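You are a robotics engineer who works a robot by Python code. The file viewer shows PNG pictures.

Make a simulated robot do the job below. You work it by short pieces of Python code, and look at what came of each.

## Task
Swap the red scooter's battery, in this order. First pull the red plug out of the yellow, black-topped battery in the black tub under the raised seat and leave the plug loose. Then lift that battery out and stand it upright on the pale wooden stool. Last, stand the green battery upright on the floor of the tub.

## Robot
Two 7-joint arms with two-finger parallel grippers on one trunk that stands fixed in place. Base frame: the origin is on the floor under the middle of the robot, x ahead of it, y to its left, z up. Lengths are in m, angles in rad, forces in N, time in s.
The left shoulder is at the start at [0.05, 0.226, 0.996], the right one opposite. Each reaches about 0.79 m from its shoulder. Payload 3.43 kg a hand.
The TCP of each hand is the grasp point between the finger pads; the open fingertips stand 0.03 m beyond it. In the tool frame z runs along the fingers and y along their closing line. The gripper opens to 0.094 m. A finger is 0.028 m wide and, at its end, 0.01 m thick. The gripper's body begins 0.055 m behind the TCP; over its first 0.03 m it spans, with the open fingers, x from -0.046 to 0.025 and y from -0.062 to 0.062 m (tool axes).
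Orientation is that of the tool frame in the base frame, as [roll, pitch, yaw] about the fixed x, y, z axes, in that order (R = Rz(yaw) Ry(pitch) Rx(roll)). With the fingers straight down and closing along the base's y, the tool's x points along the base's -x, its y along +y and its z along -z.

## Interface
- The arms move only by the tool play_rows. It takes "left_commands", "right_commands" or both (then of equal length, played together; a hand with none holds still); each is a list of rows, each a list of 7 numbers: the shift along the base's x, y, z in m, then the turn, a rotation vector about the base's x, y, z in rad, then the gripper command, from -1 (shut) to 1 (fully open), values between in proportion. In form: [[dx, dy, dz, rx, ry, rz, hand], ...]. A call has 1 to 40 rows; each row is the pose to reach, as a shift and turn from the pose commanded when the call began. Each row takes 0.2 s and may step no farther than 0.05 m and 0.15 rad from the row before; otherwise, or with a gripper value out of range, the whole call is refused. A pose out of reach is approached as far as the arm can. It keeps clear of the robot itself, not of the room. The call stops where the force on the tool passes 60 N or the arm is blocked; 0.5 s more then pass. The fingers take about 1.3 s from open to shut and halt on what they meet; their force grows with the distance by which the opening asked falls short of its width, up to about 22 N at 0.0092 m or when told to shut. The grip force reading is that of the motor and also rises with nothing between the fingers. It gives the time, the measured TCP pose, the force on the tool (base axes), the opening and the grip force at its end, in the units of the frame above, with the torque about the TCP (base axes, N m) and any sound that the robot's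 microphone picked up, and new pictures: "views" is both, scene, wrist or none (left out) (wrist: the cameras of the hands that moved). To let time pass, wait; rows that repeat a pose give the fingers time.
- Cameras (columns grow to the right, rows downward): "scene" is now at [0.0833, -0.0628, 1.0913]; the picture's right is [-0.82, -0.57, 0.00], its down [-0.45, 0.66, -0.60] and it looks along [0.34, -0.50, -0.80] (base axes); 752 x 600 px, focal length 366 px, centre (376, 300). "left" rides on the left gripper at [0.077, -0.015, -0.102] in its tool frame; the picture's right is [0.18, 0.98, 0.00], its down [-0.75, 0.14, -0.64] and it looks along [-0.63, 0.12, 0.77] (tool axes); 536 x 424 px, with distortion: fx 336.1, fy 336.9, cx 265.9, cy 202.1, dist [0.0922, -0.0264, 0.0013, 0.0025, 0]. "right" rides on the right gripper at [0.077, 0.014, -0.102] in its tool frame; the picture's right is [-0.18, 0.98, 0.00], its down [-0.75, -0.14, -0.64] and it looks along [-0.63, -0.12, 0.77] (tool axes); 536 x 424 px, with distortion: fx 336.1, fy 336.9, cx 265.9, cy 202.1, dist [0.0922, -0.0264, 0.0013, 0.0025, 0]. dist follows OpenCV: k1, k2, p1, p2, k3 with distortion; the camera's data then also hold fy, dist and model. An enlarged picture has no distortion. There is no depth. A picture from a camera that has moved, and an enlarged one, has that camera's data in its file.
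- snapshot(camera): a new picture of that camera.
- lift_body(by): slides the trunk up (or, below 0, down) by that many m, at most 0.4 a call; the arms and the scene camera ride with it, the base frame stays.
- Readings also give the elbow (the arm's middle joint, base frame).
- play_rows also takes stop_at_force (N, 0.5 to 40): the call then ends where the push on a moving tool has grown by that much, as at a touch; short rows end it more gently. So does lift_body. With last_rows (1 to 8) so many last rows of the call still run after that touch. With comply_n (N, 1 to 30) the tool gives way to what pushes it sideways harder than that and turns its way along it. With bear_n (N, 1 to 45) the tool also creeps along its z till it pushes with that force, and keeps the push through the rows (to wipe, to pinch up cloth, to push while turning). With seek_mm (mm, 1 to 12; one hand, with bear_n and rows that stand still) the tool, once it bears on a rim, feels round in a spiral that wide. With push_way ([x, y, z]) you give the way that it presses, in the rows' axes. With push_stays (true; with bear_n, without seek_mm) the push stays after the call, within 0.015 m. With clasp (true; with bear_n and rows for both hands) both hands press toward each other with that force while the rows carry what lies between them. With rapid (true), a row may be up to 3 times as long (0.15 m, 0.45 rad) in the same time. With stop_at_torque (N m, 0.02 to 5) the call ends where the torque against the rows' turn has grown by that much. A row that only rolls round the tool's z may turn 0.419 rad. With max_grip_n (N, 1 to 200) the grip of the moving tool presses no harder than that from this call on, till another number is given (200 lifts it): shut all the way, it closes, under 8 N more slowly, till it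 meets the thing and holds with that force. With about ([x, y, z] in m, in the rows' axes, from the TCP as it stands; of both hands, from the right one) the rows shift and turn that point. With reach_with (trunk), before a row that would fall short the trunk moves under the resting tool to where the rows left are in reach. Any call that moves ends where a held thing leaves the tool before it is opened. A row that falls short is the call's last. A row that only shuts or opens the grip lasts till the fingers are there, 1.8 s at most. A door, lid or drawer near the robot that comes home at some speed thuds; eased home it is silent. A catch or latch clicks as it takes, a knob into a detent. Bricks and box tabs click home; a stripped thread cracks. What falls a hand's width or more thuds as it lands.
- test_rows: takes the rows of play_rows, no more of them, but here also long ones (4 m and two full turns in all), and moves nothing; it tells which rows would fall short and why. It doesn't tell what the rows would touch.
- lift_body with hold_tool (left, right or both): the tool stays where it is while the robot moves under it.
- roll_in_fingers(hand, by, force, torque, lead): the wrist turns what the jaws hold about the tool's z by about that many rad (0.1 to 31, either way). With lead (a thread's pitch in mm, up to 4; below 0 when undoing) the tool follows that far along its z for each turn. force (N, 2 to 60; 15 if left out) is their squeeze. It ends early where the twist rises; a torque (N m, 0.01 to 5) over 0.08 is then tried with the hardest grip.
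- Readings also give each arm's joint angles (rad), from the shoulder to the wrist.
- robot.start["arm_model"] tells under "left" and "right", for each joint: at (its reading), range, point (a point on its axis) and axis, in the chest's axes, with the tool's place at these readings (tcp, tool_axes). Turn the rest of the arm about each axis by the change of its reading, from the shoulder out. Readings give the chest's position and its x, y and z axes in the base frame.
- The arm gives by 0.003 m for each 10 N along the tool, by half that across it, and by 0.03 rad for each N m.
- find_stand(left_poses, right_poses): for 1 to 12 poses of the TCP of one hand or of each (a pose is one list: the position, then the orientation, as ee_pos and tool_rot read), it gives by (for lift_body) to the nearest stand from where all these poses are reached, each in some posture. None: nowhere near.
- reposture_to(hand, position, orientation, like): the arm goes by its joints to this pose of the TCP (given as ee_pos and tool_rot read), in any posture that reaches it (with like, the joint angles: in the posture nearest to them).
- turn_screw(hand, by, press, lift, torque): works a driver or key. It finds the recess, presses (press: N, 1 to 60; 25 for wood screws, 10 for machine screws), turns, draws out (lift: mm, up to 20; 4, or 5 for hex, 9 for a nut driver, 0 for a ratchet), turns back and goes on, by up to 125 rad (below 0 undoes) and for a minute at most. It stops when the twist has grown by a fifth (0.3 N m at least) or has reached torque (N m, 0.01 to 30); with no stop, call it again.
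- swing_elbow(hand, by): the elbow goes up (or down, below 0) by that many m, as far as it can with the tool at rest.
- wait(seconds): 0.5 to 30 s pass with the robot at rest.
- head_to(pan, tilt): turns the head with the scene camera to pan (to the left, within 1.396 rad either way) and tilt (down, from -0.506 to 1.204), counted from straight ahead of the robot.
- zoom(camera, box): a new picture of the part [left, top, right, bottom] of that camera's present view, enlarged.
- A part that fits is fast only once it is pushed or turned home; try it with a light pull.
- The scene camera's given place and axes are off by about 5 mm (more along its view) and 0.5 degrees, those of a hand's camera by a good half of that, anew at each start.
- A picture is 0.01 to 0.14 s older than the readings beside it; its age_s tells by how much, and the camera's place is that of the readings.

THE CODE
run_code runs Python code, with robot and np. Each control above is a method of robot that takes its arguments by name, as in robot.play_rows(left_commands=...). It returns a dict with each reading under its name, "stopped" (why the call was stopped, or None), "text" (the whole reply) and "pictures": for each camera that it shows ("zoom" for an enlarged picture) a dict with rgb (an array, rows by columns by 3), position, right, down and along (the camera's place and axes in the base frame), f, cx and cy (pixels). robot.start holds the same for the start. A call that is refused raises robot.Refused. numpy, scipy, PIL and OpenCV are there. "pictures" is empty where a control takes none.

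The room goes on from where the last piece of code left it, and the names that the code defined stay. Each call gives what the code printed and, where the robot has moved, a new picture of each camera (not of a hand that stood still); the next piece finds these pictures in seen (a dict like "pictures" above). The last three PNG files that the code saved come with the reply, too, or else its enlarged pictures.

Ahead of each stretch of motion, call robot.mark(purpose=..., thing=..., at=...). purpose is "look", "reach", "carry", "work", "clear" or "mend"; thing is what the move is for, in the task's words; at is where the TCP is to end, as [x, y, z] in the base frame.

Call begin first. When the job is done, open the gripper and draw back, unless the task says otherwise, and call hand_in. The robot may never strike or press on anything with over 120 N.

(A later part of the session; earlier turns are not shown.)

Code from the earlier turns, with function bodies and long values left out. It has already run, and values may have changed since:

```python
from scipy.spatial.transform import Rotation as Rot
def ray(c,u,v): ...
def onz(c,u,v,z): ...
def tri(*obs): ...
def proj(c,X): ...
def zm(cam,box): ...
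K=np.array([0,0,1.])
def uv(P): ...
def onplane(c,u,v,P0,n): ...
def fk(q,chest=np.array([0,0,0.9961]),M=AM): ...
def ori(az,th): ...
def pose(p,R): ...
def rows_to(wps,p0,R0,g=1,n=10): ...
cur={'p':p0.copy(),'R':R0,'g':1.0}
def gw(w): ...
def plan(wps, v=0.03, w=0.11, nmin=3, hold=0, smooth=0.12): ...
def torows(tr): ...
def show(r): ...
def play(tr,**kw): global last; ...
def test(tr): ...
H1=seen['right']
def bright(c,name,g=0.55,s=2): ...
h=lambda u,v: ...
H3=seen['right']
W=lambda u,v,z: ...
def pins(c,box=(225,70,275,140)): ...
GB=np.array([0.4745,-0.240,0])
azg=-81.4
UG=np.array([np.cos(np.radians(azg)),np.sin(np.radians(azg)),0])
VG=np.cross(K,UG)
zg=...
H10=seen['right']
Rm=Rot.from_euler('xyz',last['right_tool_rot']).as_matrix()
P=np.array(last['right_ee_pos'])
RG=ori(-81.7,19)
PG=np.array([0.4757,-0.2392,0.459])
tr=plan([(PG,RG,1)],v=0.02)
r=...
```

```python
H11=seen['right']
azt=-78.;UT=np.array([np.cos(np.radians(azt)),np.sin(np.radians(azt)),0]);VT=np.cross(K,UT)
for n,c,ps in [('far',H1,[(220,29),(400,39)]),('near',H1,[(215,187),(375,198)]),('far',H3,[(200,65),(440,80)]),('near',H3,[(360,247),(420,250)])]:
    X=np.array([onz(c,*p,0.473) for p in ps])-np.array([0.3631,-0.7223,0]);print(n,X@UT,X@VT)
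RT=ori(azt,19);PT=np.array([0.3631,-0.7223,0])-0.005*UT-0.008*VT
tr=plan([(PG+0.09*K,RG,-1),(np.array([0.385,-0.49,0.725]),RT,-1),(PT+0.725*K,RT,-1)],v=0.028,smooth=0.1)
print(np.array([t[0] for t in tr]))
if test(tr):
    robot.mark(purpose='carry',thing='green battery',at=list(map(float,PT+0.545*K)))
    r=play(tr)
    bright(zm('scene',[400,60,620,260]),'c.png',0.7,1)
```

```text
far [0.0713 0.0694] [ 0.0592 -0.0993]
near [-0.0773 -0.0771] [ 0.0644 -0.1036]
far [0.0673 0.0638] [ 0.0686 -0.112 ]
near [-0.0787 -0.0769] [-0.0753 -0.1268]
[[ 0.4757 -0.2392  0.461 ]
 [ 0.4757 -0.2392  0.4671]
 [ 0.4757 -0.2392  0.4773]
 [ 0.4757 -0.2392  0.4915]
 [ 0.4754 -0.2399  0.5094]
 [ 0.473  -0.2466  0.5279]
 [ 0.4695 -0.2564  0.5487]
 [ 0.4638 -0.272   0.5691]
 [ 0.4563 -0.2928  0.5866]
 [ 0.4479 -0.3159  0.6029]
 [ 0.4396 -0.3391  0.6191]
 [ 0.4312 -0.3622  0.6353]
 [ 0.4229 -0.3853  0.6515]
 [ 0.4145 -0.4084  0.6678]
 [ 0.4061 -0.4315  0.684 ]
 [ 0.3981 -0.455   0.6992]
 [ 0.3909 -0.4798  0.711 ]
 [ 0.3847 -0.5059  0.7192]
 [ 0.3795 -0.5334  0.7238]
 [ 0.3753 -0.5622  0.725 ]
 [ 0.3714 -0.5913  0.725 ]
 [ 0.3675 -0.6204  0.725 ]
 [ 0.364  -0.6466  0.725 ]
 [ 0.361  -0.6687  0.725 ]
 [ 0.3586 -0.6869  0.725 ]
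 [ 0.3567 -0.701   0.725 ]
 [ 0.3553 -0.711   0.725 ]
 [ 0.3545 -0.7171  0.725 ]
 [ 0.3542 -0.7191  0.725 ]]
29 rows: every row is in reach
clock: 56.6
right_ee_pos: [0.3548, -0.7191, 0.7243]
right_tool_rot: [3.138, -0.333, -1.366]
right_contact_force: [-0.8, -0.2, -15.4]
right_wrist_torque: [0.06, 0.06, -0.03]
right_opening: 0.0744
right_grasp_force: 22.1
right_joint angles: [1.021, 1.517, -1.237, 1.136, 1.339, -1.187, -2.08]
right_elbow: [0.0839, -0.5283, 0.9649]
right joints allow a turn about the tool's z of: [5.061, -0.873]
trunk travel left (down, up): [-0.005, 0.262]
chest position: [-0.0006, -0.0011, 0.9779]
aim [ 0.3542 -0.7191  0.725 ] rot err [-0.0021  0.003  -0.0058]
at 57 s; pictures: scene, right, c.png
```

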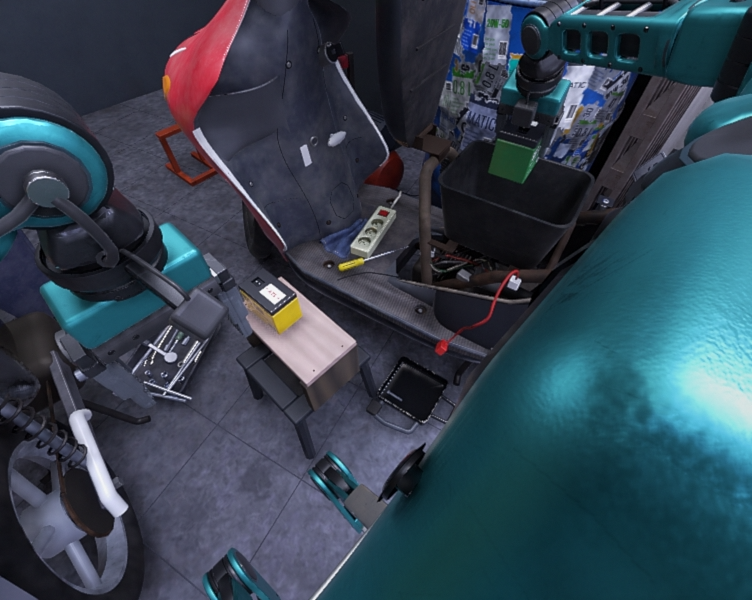

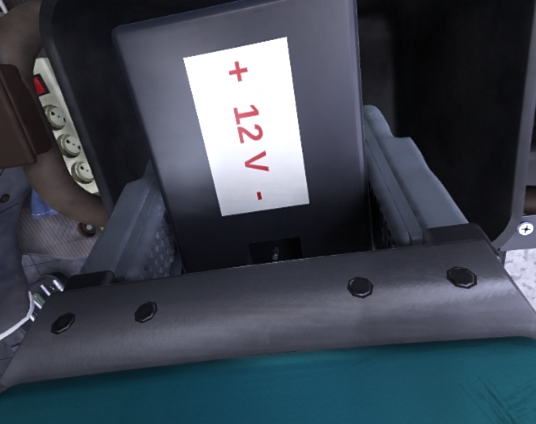

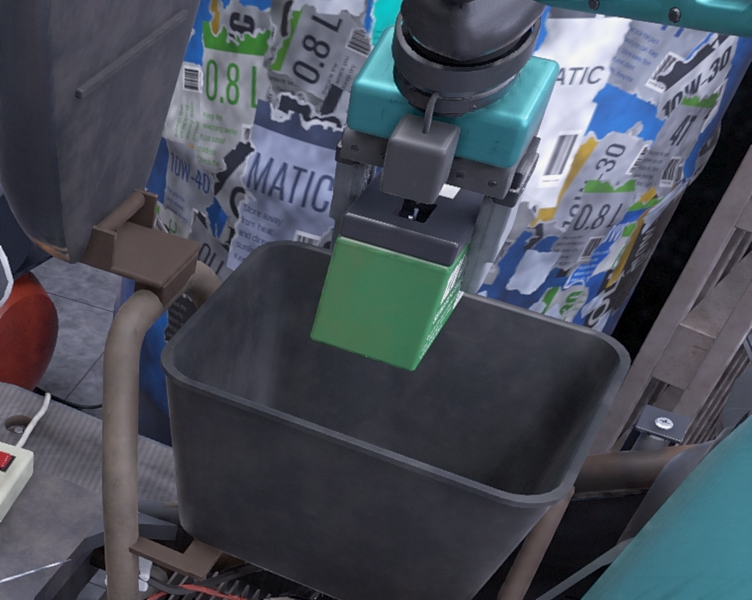

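```python
PT2=PT+0.002*UT
tr=plan([(PT2+0.556*K,RT,-1)],v=0.022)
if test(tr+[(PT2+0.536*K,RT,-1)]):
    r=play(tr)
    if not r['stopped'] and r['right_contact_force'][2]<-13 and np.linalg.norm(r['right_contact_force'][:2])<3:
        r=play(plan([(PT2+0.539*K,RT,-1)],v=0.003),stop_at_force=12)
        if r['stopped']: cur['p'][:2]=PT2[:2];cur['R']=RT
    bright(zm('scene',[420,90,620,270]),'c.png',0.7,1)
```

```text
11 rows: every row is in reach
clock: 59.6
right_ee_pos: [0.3538, -0.7206, 0.5559]
right_tool_rot: [3.138, -0.334, -1.366]
right_contact_force: [0.1, 0.0, -15.3]
right_wrist_torque: [0.1, -0.01, 0.0]
right_opening: 0.0744
right_grasp_force: 21.9
right_joint angles: [0.799, 1.194, -1.41, 0.696, 1.529, -0.789, -2.173]
right_elbow: [0.147, -0.5008, 0.8894]
right joints allow a turn about the tool's z of: [5.061, -0.698]
trunk travel left (down, up): [-0.005, 0.262]
chest position: [-0.0006, -0.0012, 0.9777]
aim [ 0.3547 -0.721   0.556 ] rot err [-0.003   0.0028 -0.0058]
clock: 61.7
right_ee_pos: [0.3542, -0.7203, 0.5457]
right_tool_rot: [3.14, -0.34, -1.362]
right_contact_force: [-0.7, 0.1, -11.0]
right_wrist_torque: [-0.14, -0.05, 0.05]
right_opening: 0.0744
right_grasp_force: 22.1
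right_joint angles: [0.777, 1.164, -1.401, 0.66, 1.534, -0.766, -2.183]
right_elbow: [0.1509, -0.4947, 0.8819]
right joints allow a turn about the tool's z of: [5.236, -0.698]
trunk travel left (down, up): [-0.005, 0.262]
chest position: [-0.0007, -0.0008, 0.9776]
stopped in row 8 (right hand): the force on the tool changed by as much as was asked; the commanded pose now lies on the row's line, as far along as the tool got
aim [ 0.3542 -0.7203  0.5457] rot err [0. 0. 0.]
at 62 s; pictures: scene, right, c.png
```

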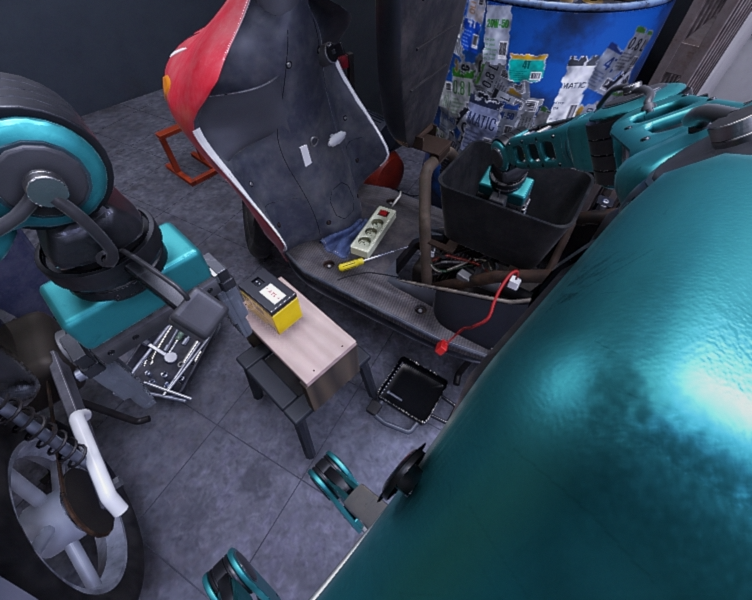

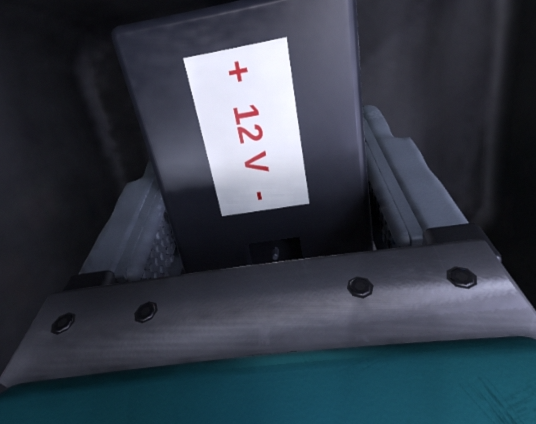

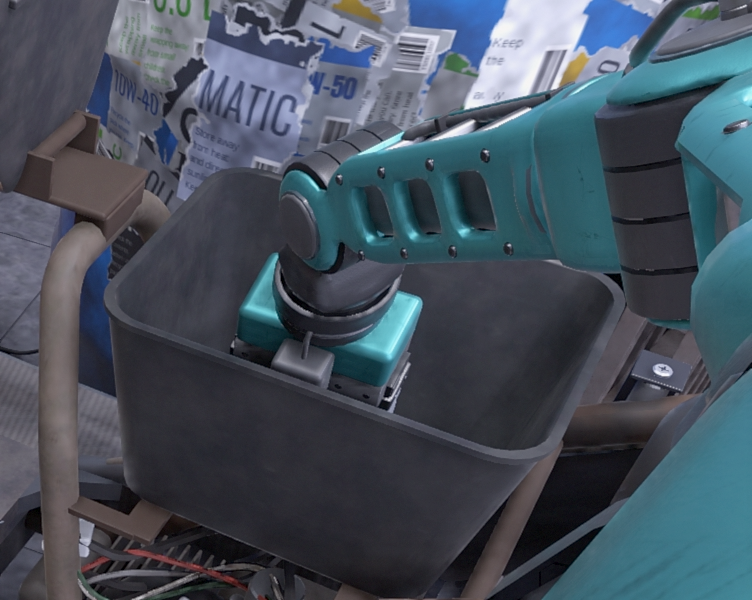

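```python
P=cur['p']-0.002*K
r=play([(P,RT,-1)])
robot.mark(purpose='clear',thing='green battery',at=list(map(float,PT2-0.015*UT+0.73*K)))
r=play([(P,RT,1)])
if r['right_opening']>0.09:
    tr=plan([(PT2+0.64*K,RT,1),(PT2-0.015*UT+0.73*K,RT,1)],v=0.03)
    if test(tr): r=play(tr)
    bright(robot.snapshot(camera='right')['pictures']['right'],'a.png',0.55)
    bright(zm('scene',[215,255,385,400]),'b.png',0.9,1)
    bright(zm('scene',[310,110,630,380]),'c.png',0.7,1)
```

```text
clock: 62.1
right_ee_pos: [0.3543, -0.7206, 0.5457]
right_tool_rot: [3.14, -0.34, -1.365]
right_contact_force: [0.5, 1.5, -9.1]
right_wrist_torque: [-0.22, 0.0, 0.02]
right_opening: 0.0744
right_grasp_force: 21.1
right_joint angles: [0.777, 1.161, -1.4, 0.651, 1.536, -0.766, -2.187]
right_elbow: [0.1527, -0.4966, 0.8791]
right joints allow a turn about the tool's z of: [5.236, -0.698]
trunk travel left (down, up): [-0.005, 0.262]
chest position: [0.0007, -0.0, 0.9774]
aim [ 0.3547 -0.721   0.5437] rot err [-0.0085 -0.0003 -0.0042]
clock: 64.1
right_ee_pos: [0.3529, -0.7186, 0.544]
right_tool_rot: [3.141, -0.339, -1.366]
right_contact_force: [0.3, 0.4, 0.3]
right_mean force: [-0.06, 0.11, -2.47]
right_wrist_torque: [0.01, 0.01, -0.03]
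right_opening: 0.0935
right_grasp_force: 0.1
right_joint angles: [0.771, 1.161, -1.398, 0.656, 1.534, -0.766, -2.183]
right_elbow: [0.1499, -0.4971, 0.88]
right joints allow a turn about the tool's z of: [5.061, -0.698]
trunk travel left (down, up): [-0.005, 0.262]
chest position: [-0.0007, 0.0008, 0.9774]
aim [ 0.3547 -0.721   0.5437] rot err [-0.0073 -0.001  -0.0048]
8 rows: every row is in reach
clock: 66.2
right_ee_pos: [0.3511, -0.7064, 0.727]
right_tool_rot: [3.141, -0.339, -1.366]
right_contact_force: [0.3, 0.1, 0.0]
right_wrist_torque: [0.04, -0.04, 0.02]
right_opening: 0.0935
right_grasp_force: 0.1
right_joint angles: [1.011, 1.552, -1.241, 1.22, 1.33, -1.189, -2.025]
right_elbow: [0.0743, -0.5288, 0.9721]
right joints allow a turn about the tool's z of: [4.887, -0.873]
trunk travel left (down, up): [-0.005, 0.262]
chest position: [-0.0007, 0.0008, 0.9774]
aim [ 0.3515 -0.7064  0.73  ] rot err [-0.0073 -0.001  -0.0048]
at 66 s; pictures: scene, right, a.png, b.png, c.png
```

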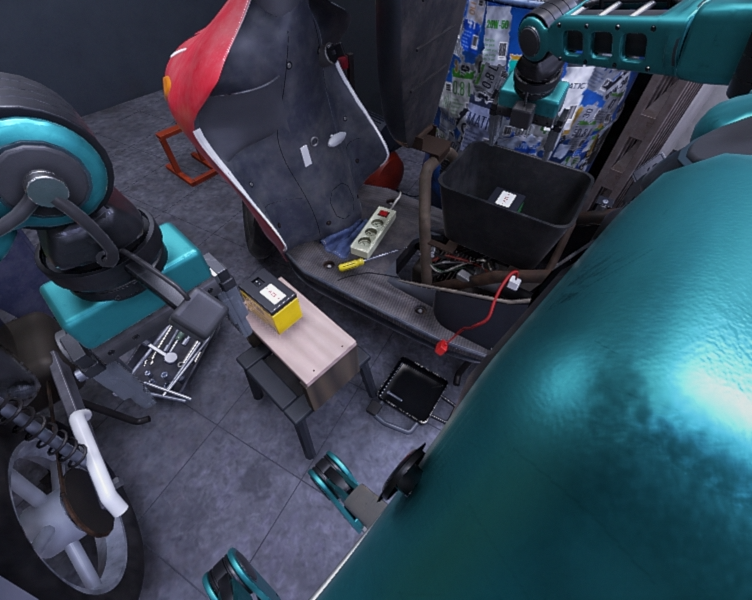

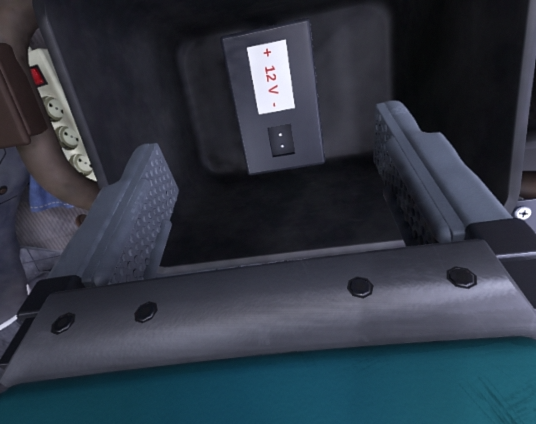

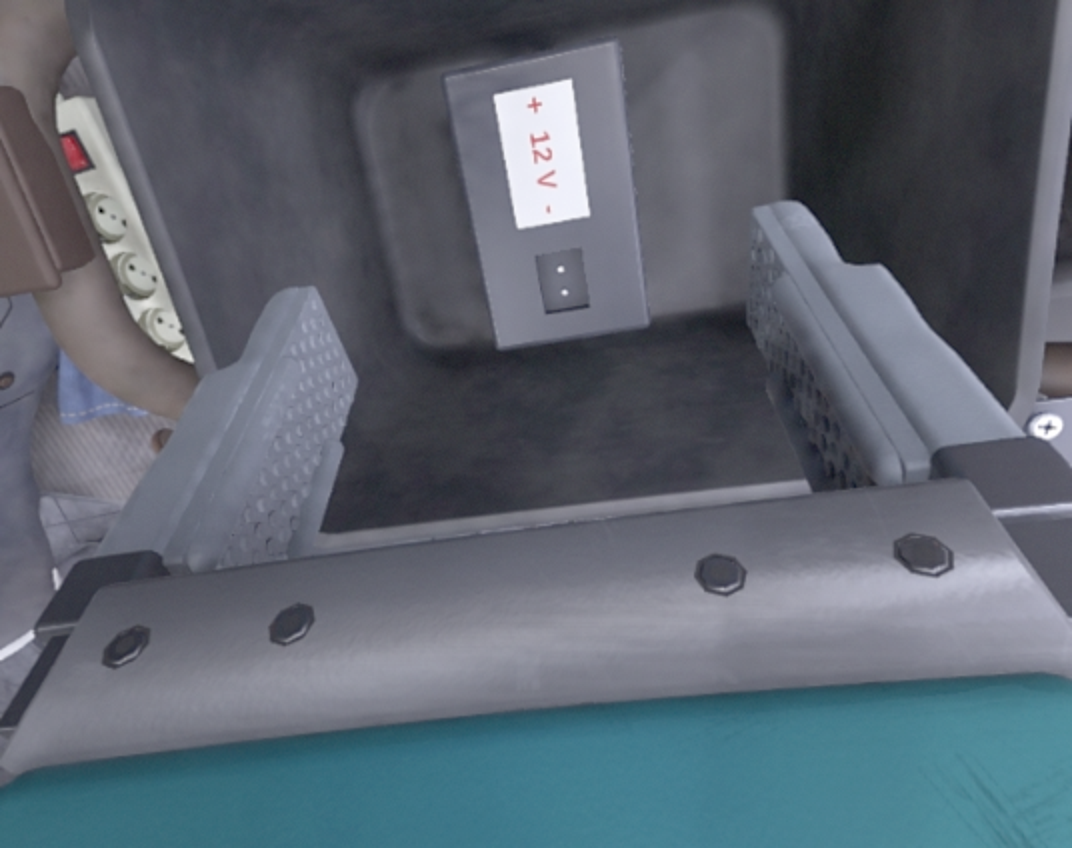

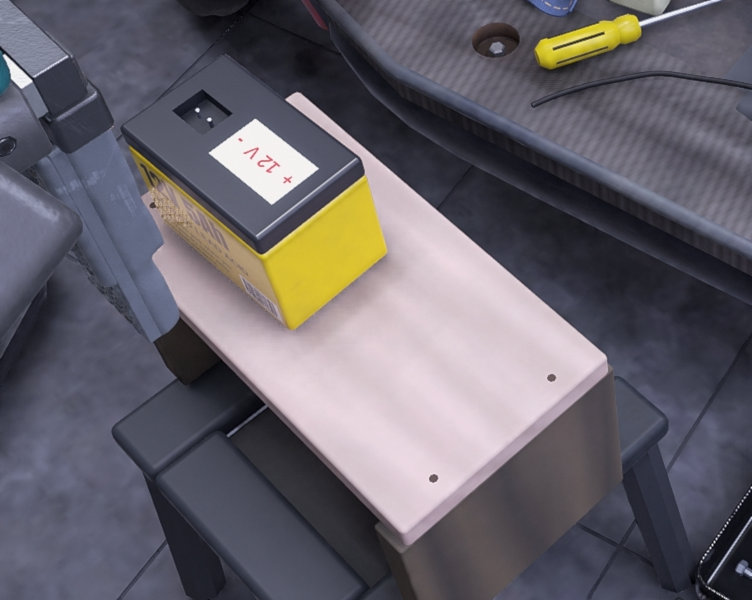

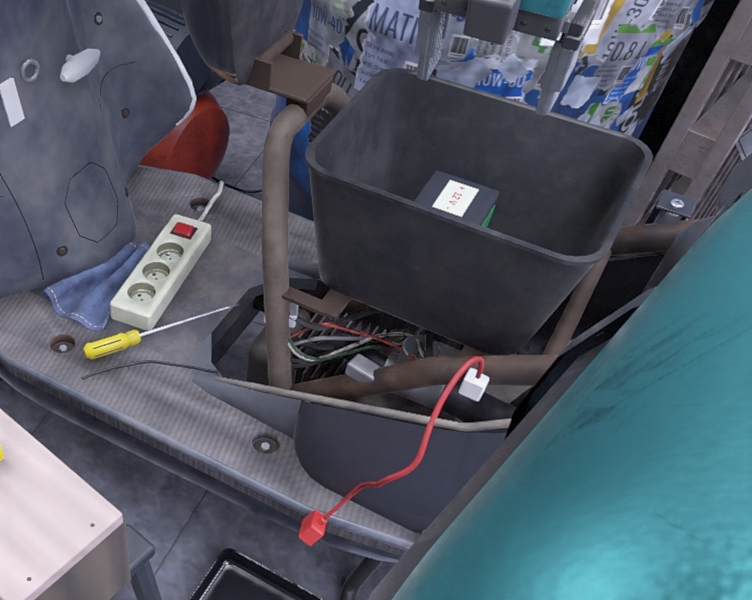

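Request:
hand_in()

```text
Handed in.
```

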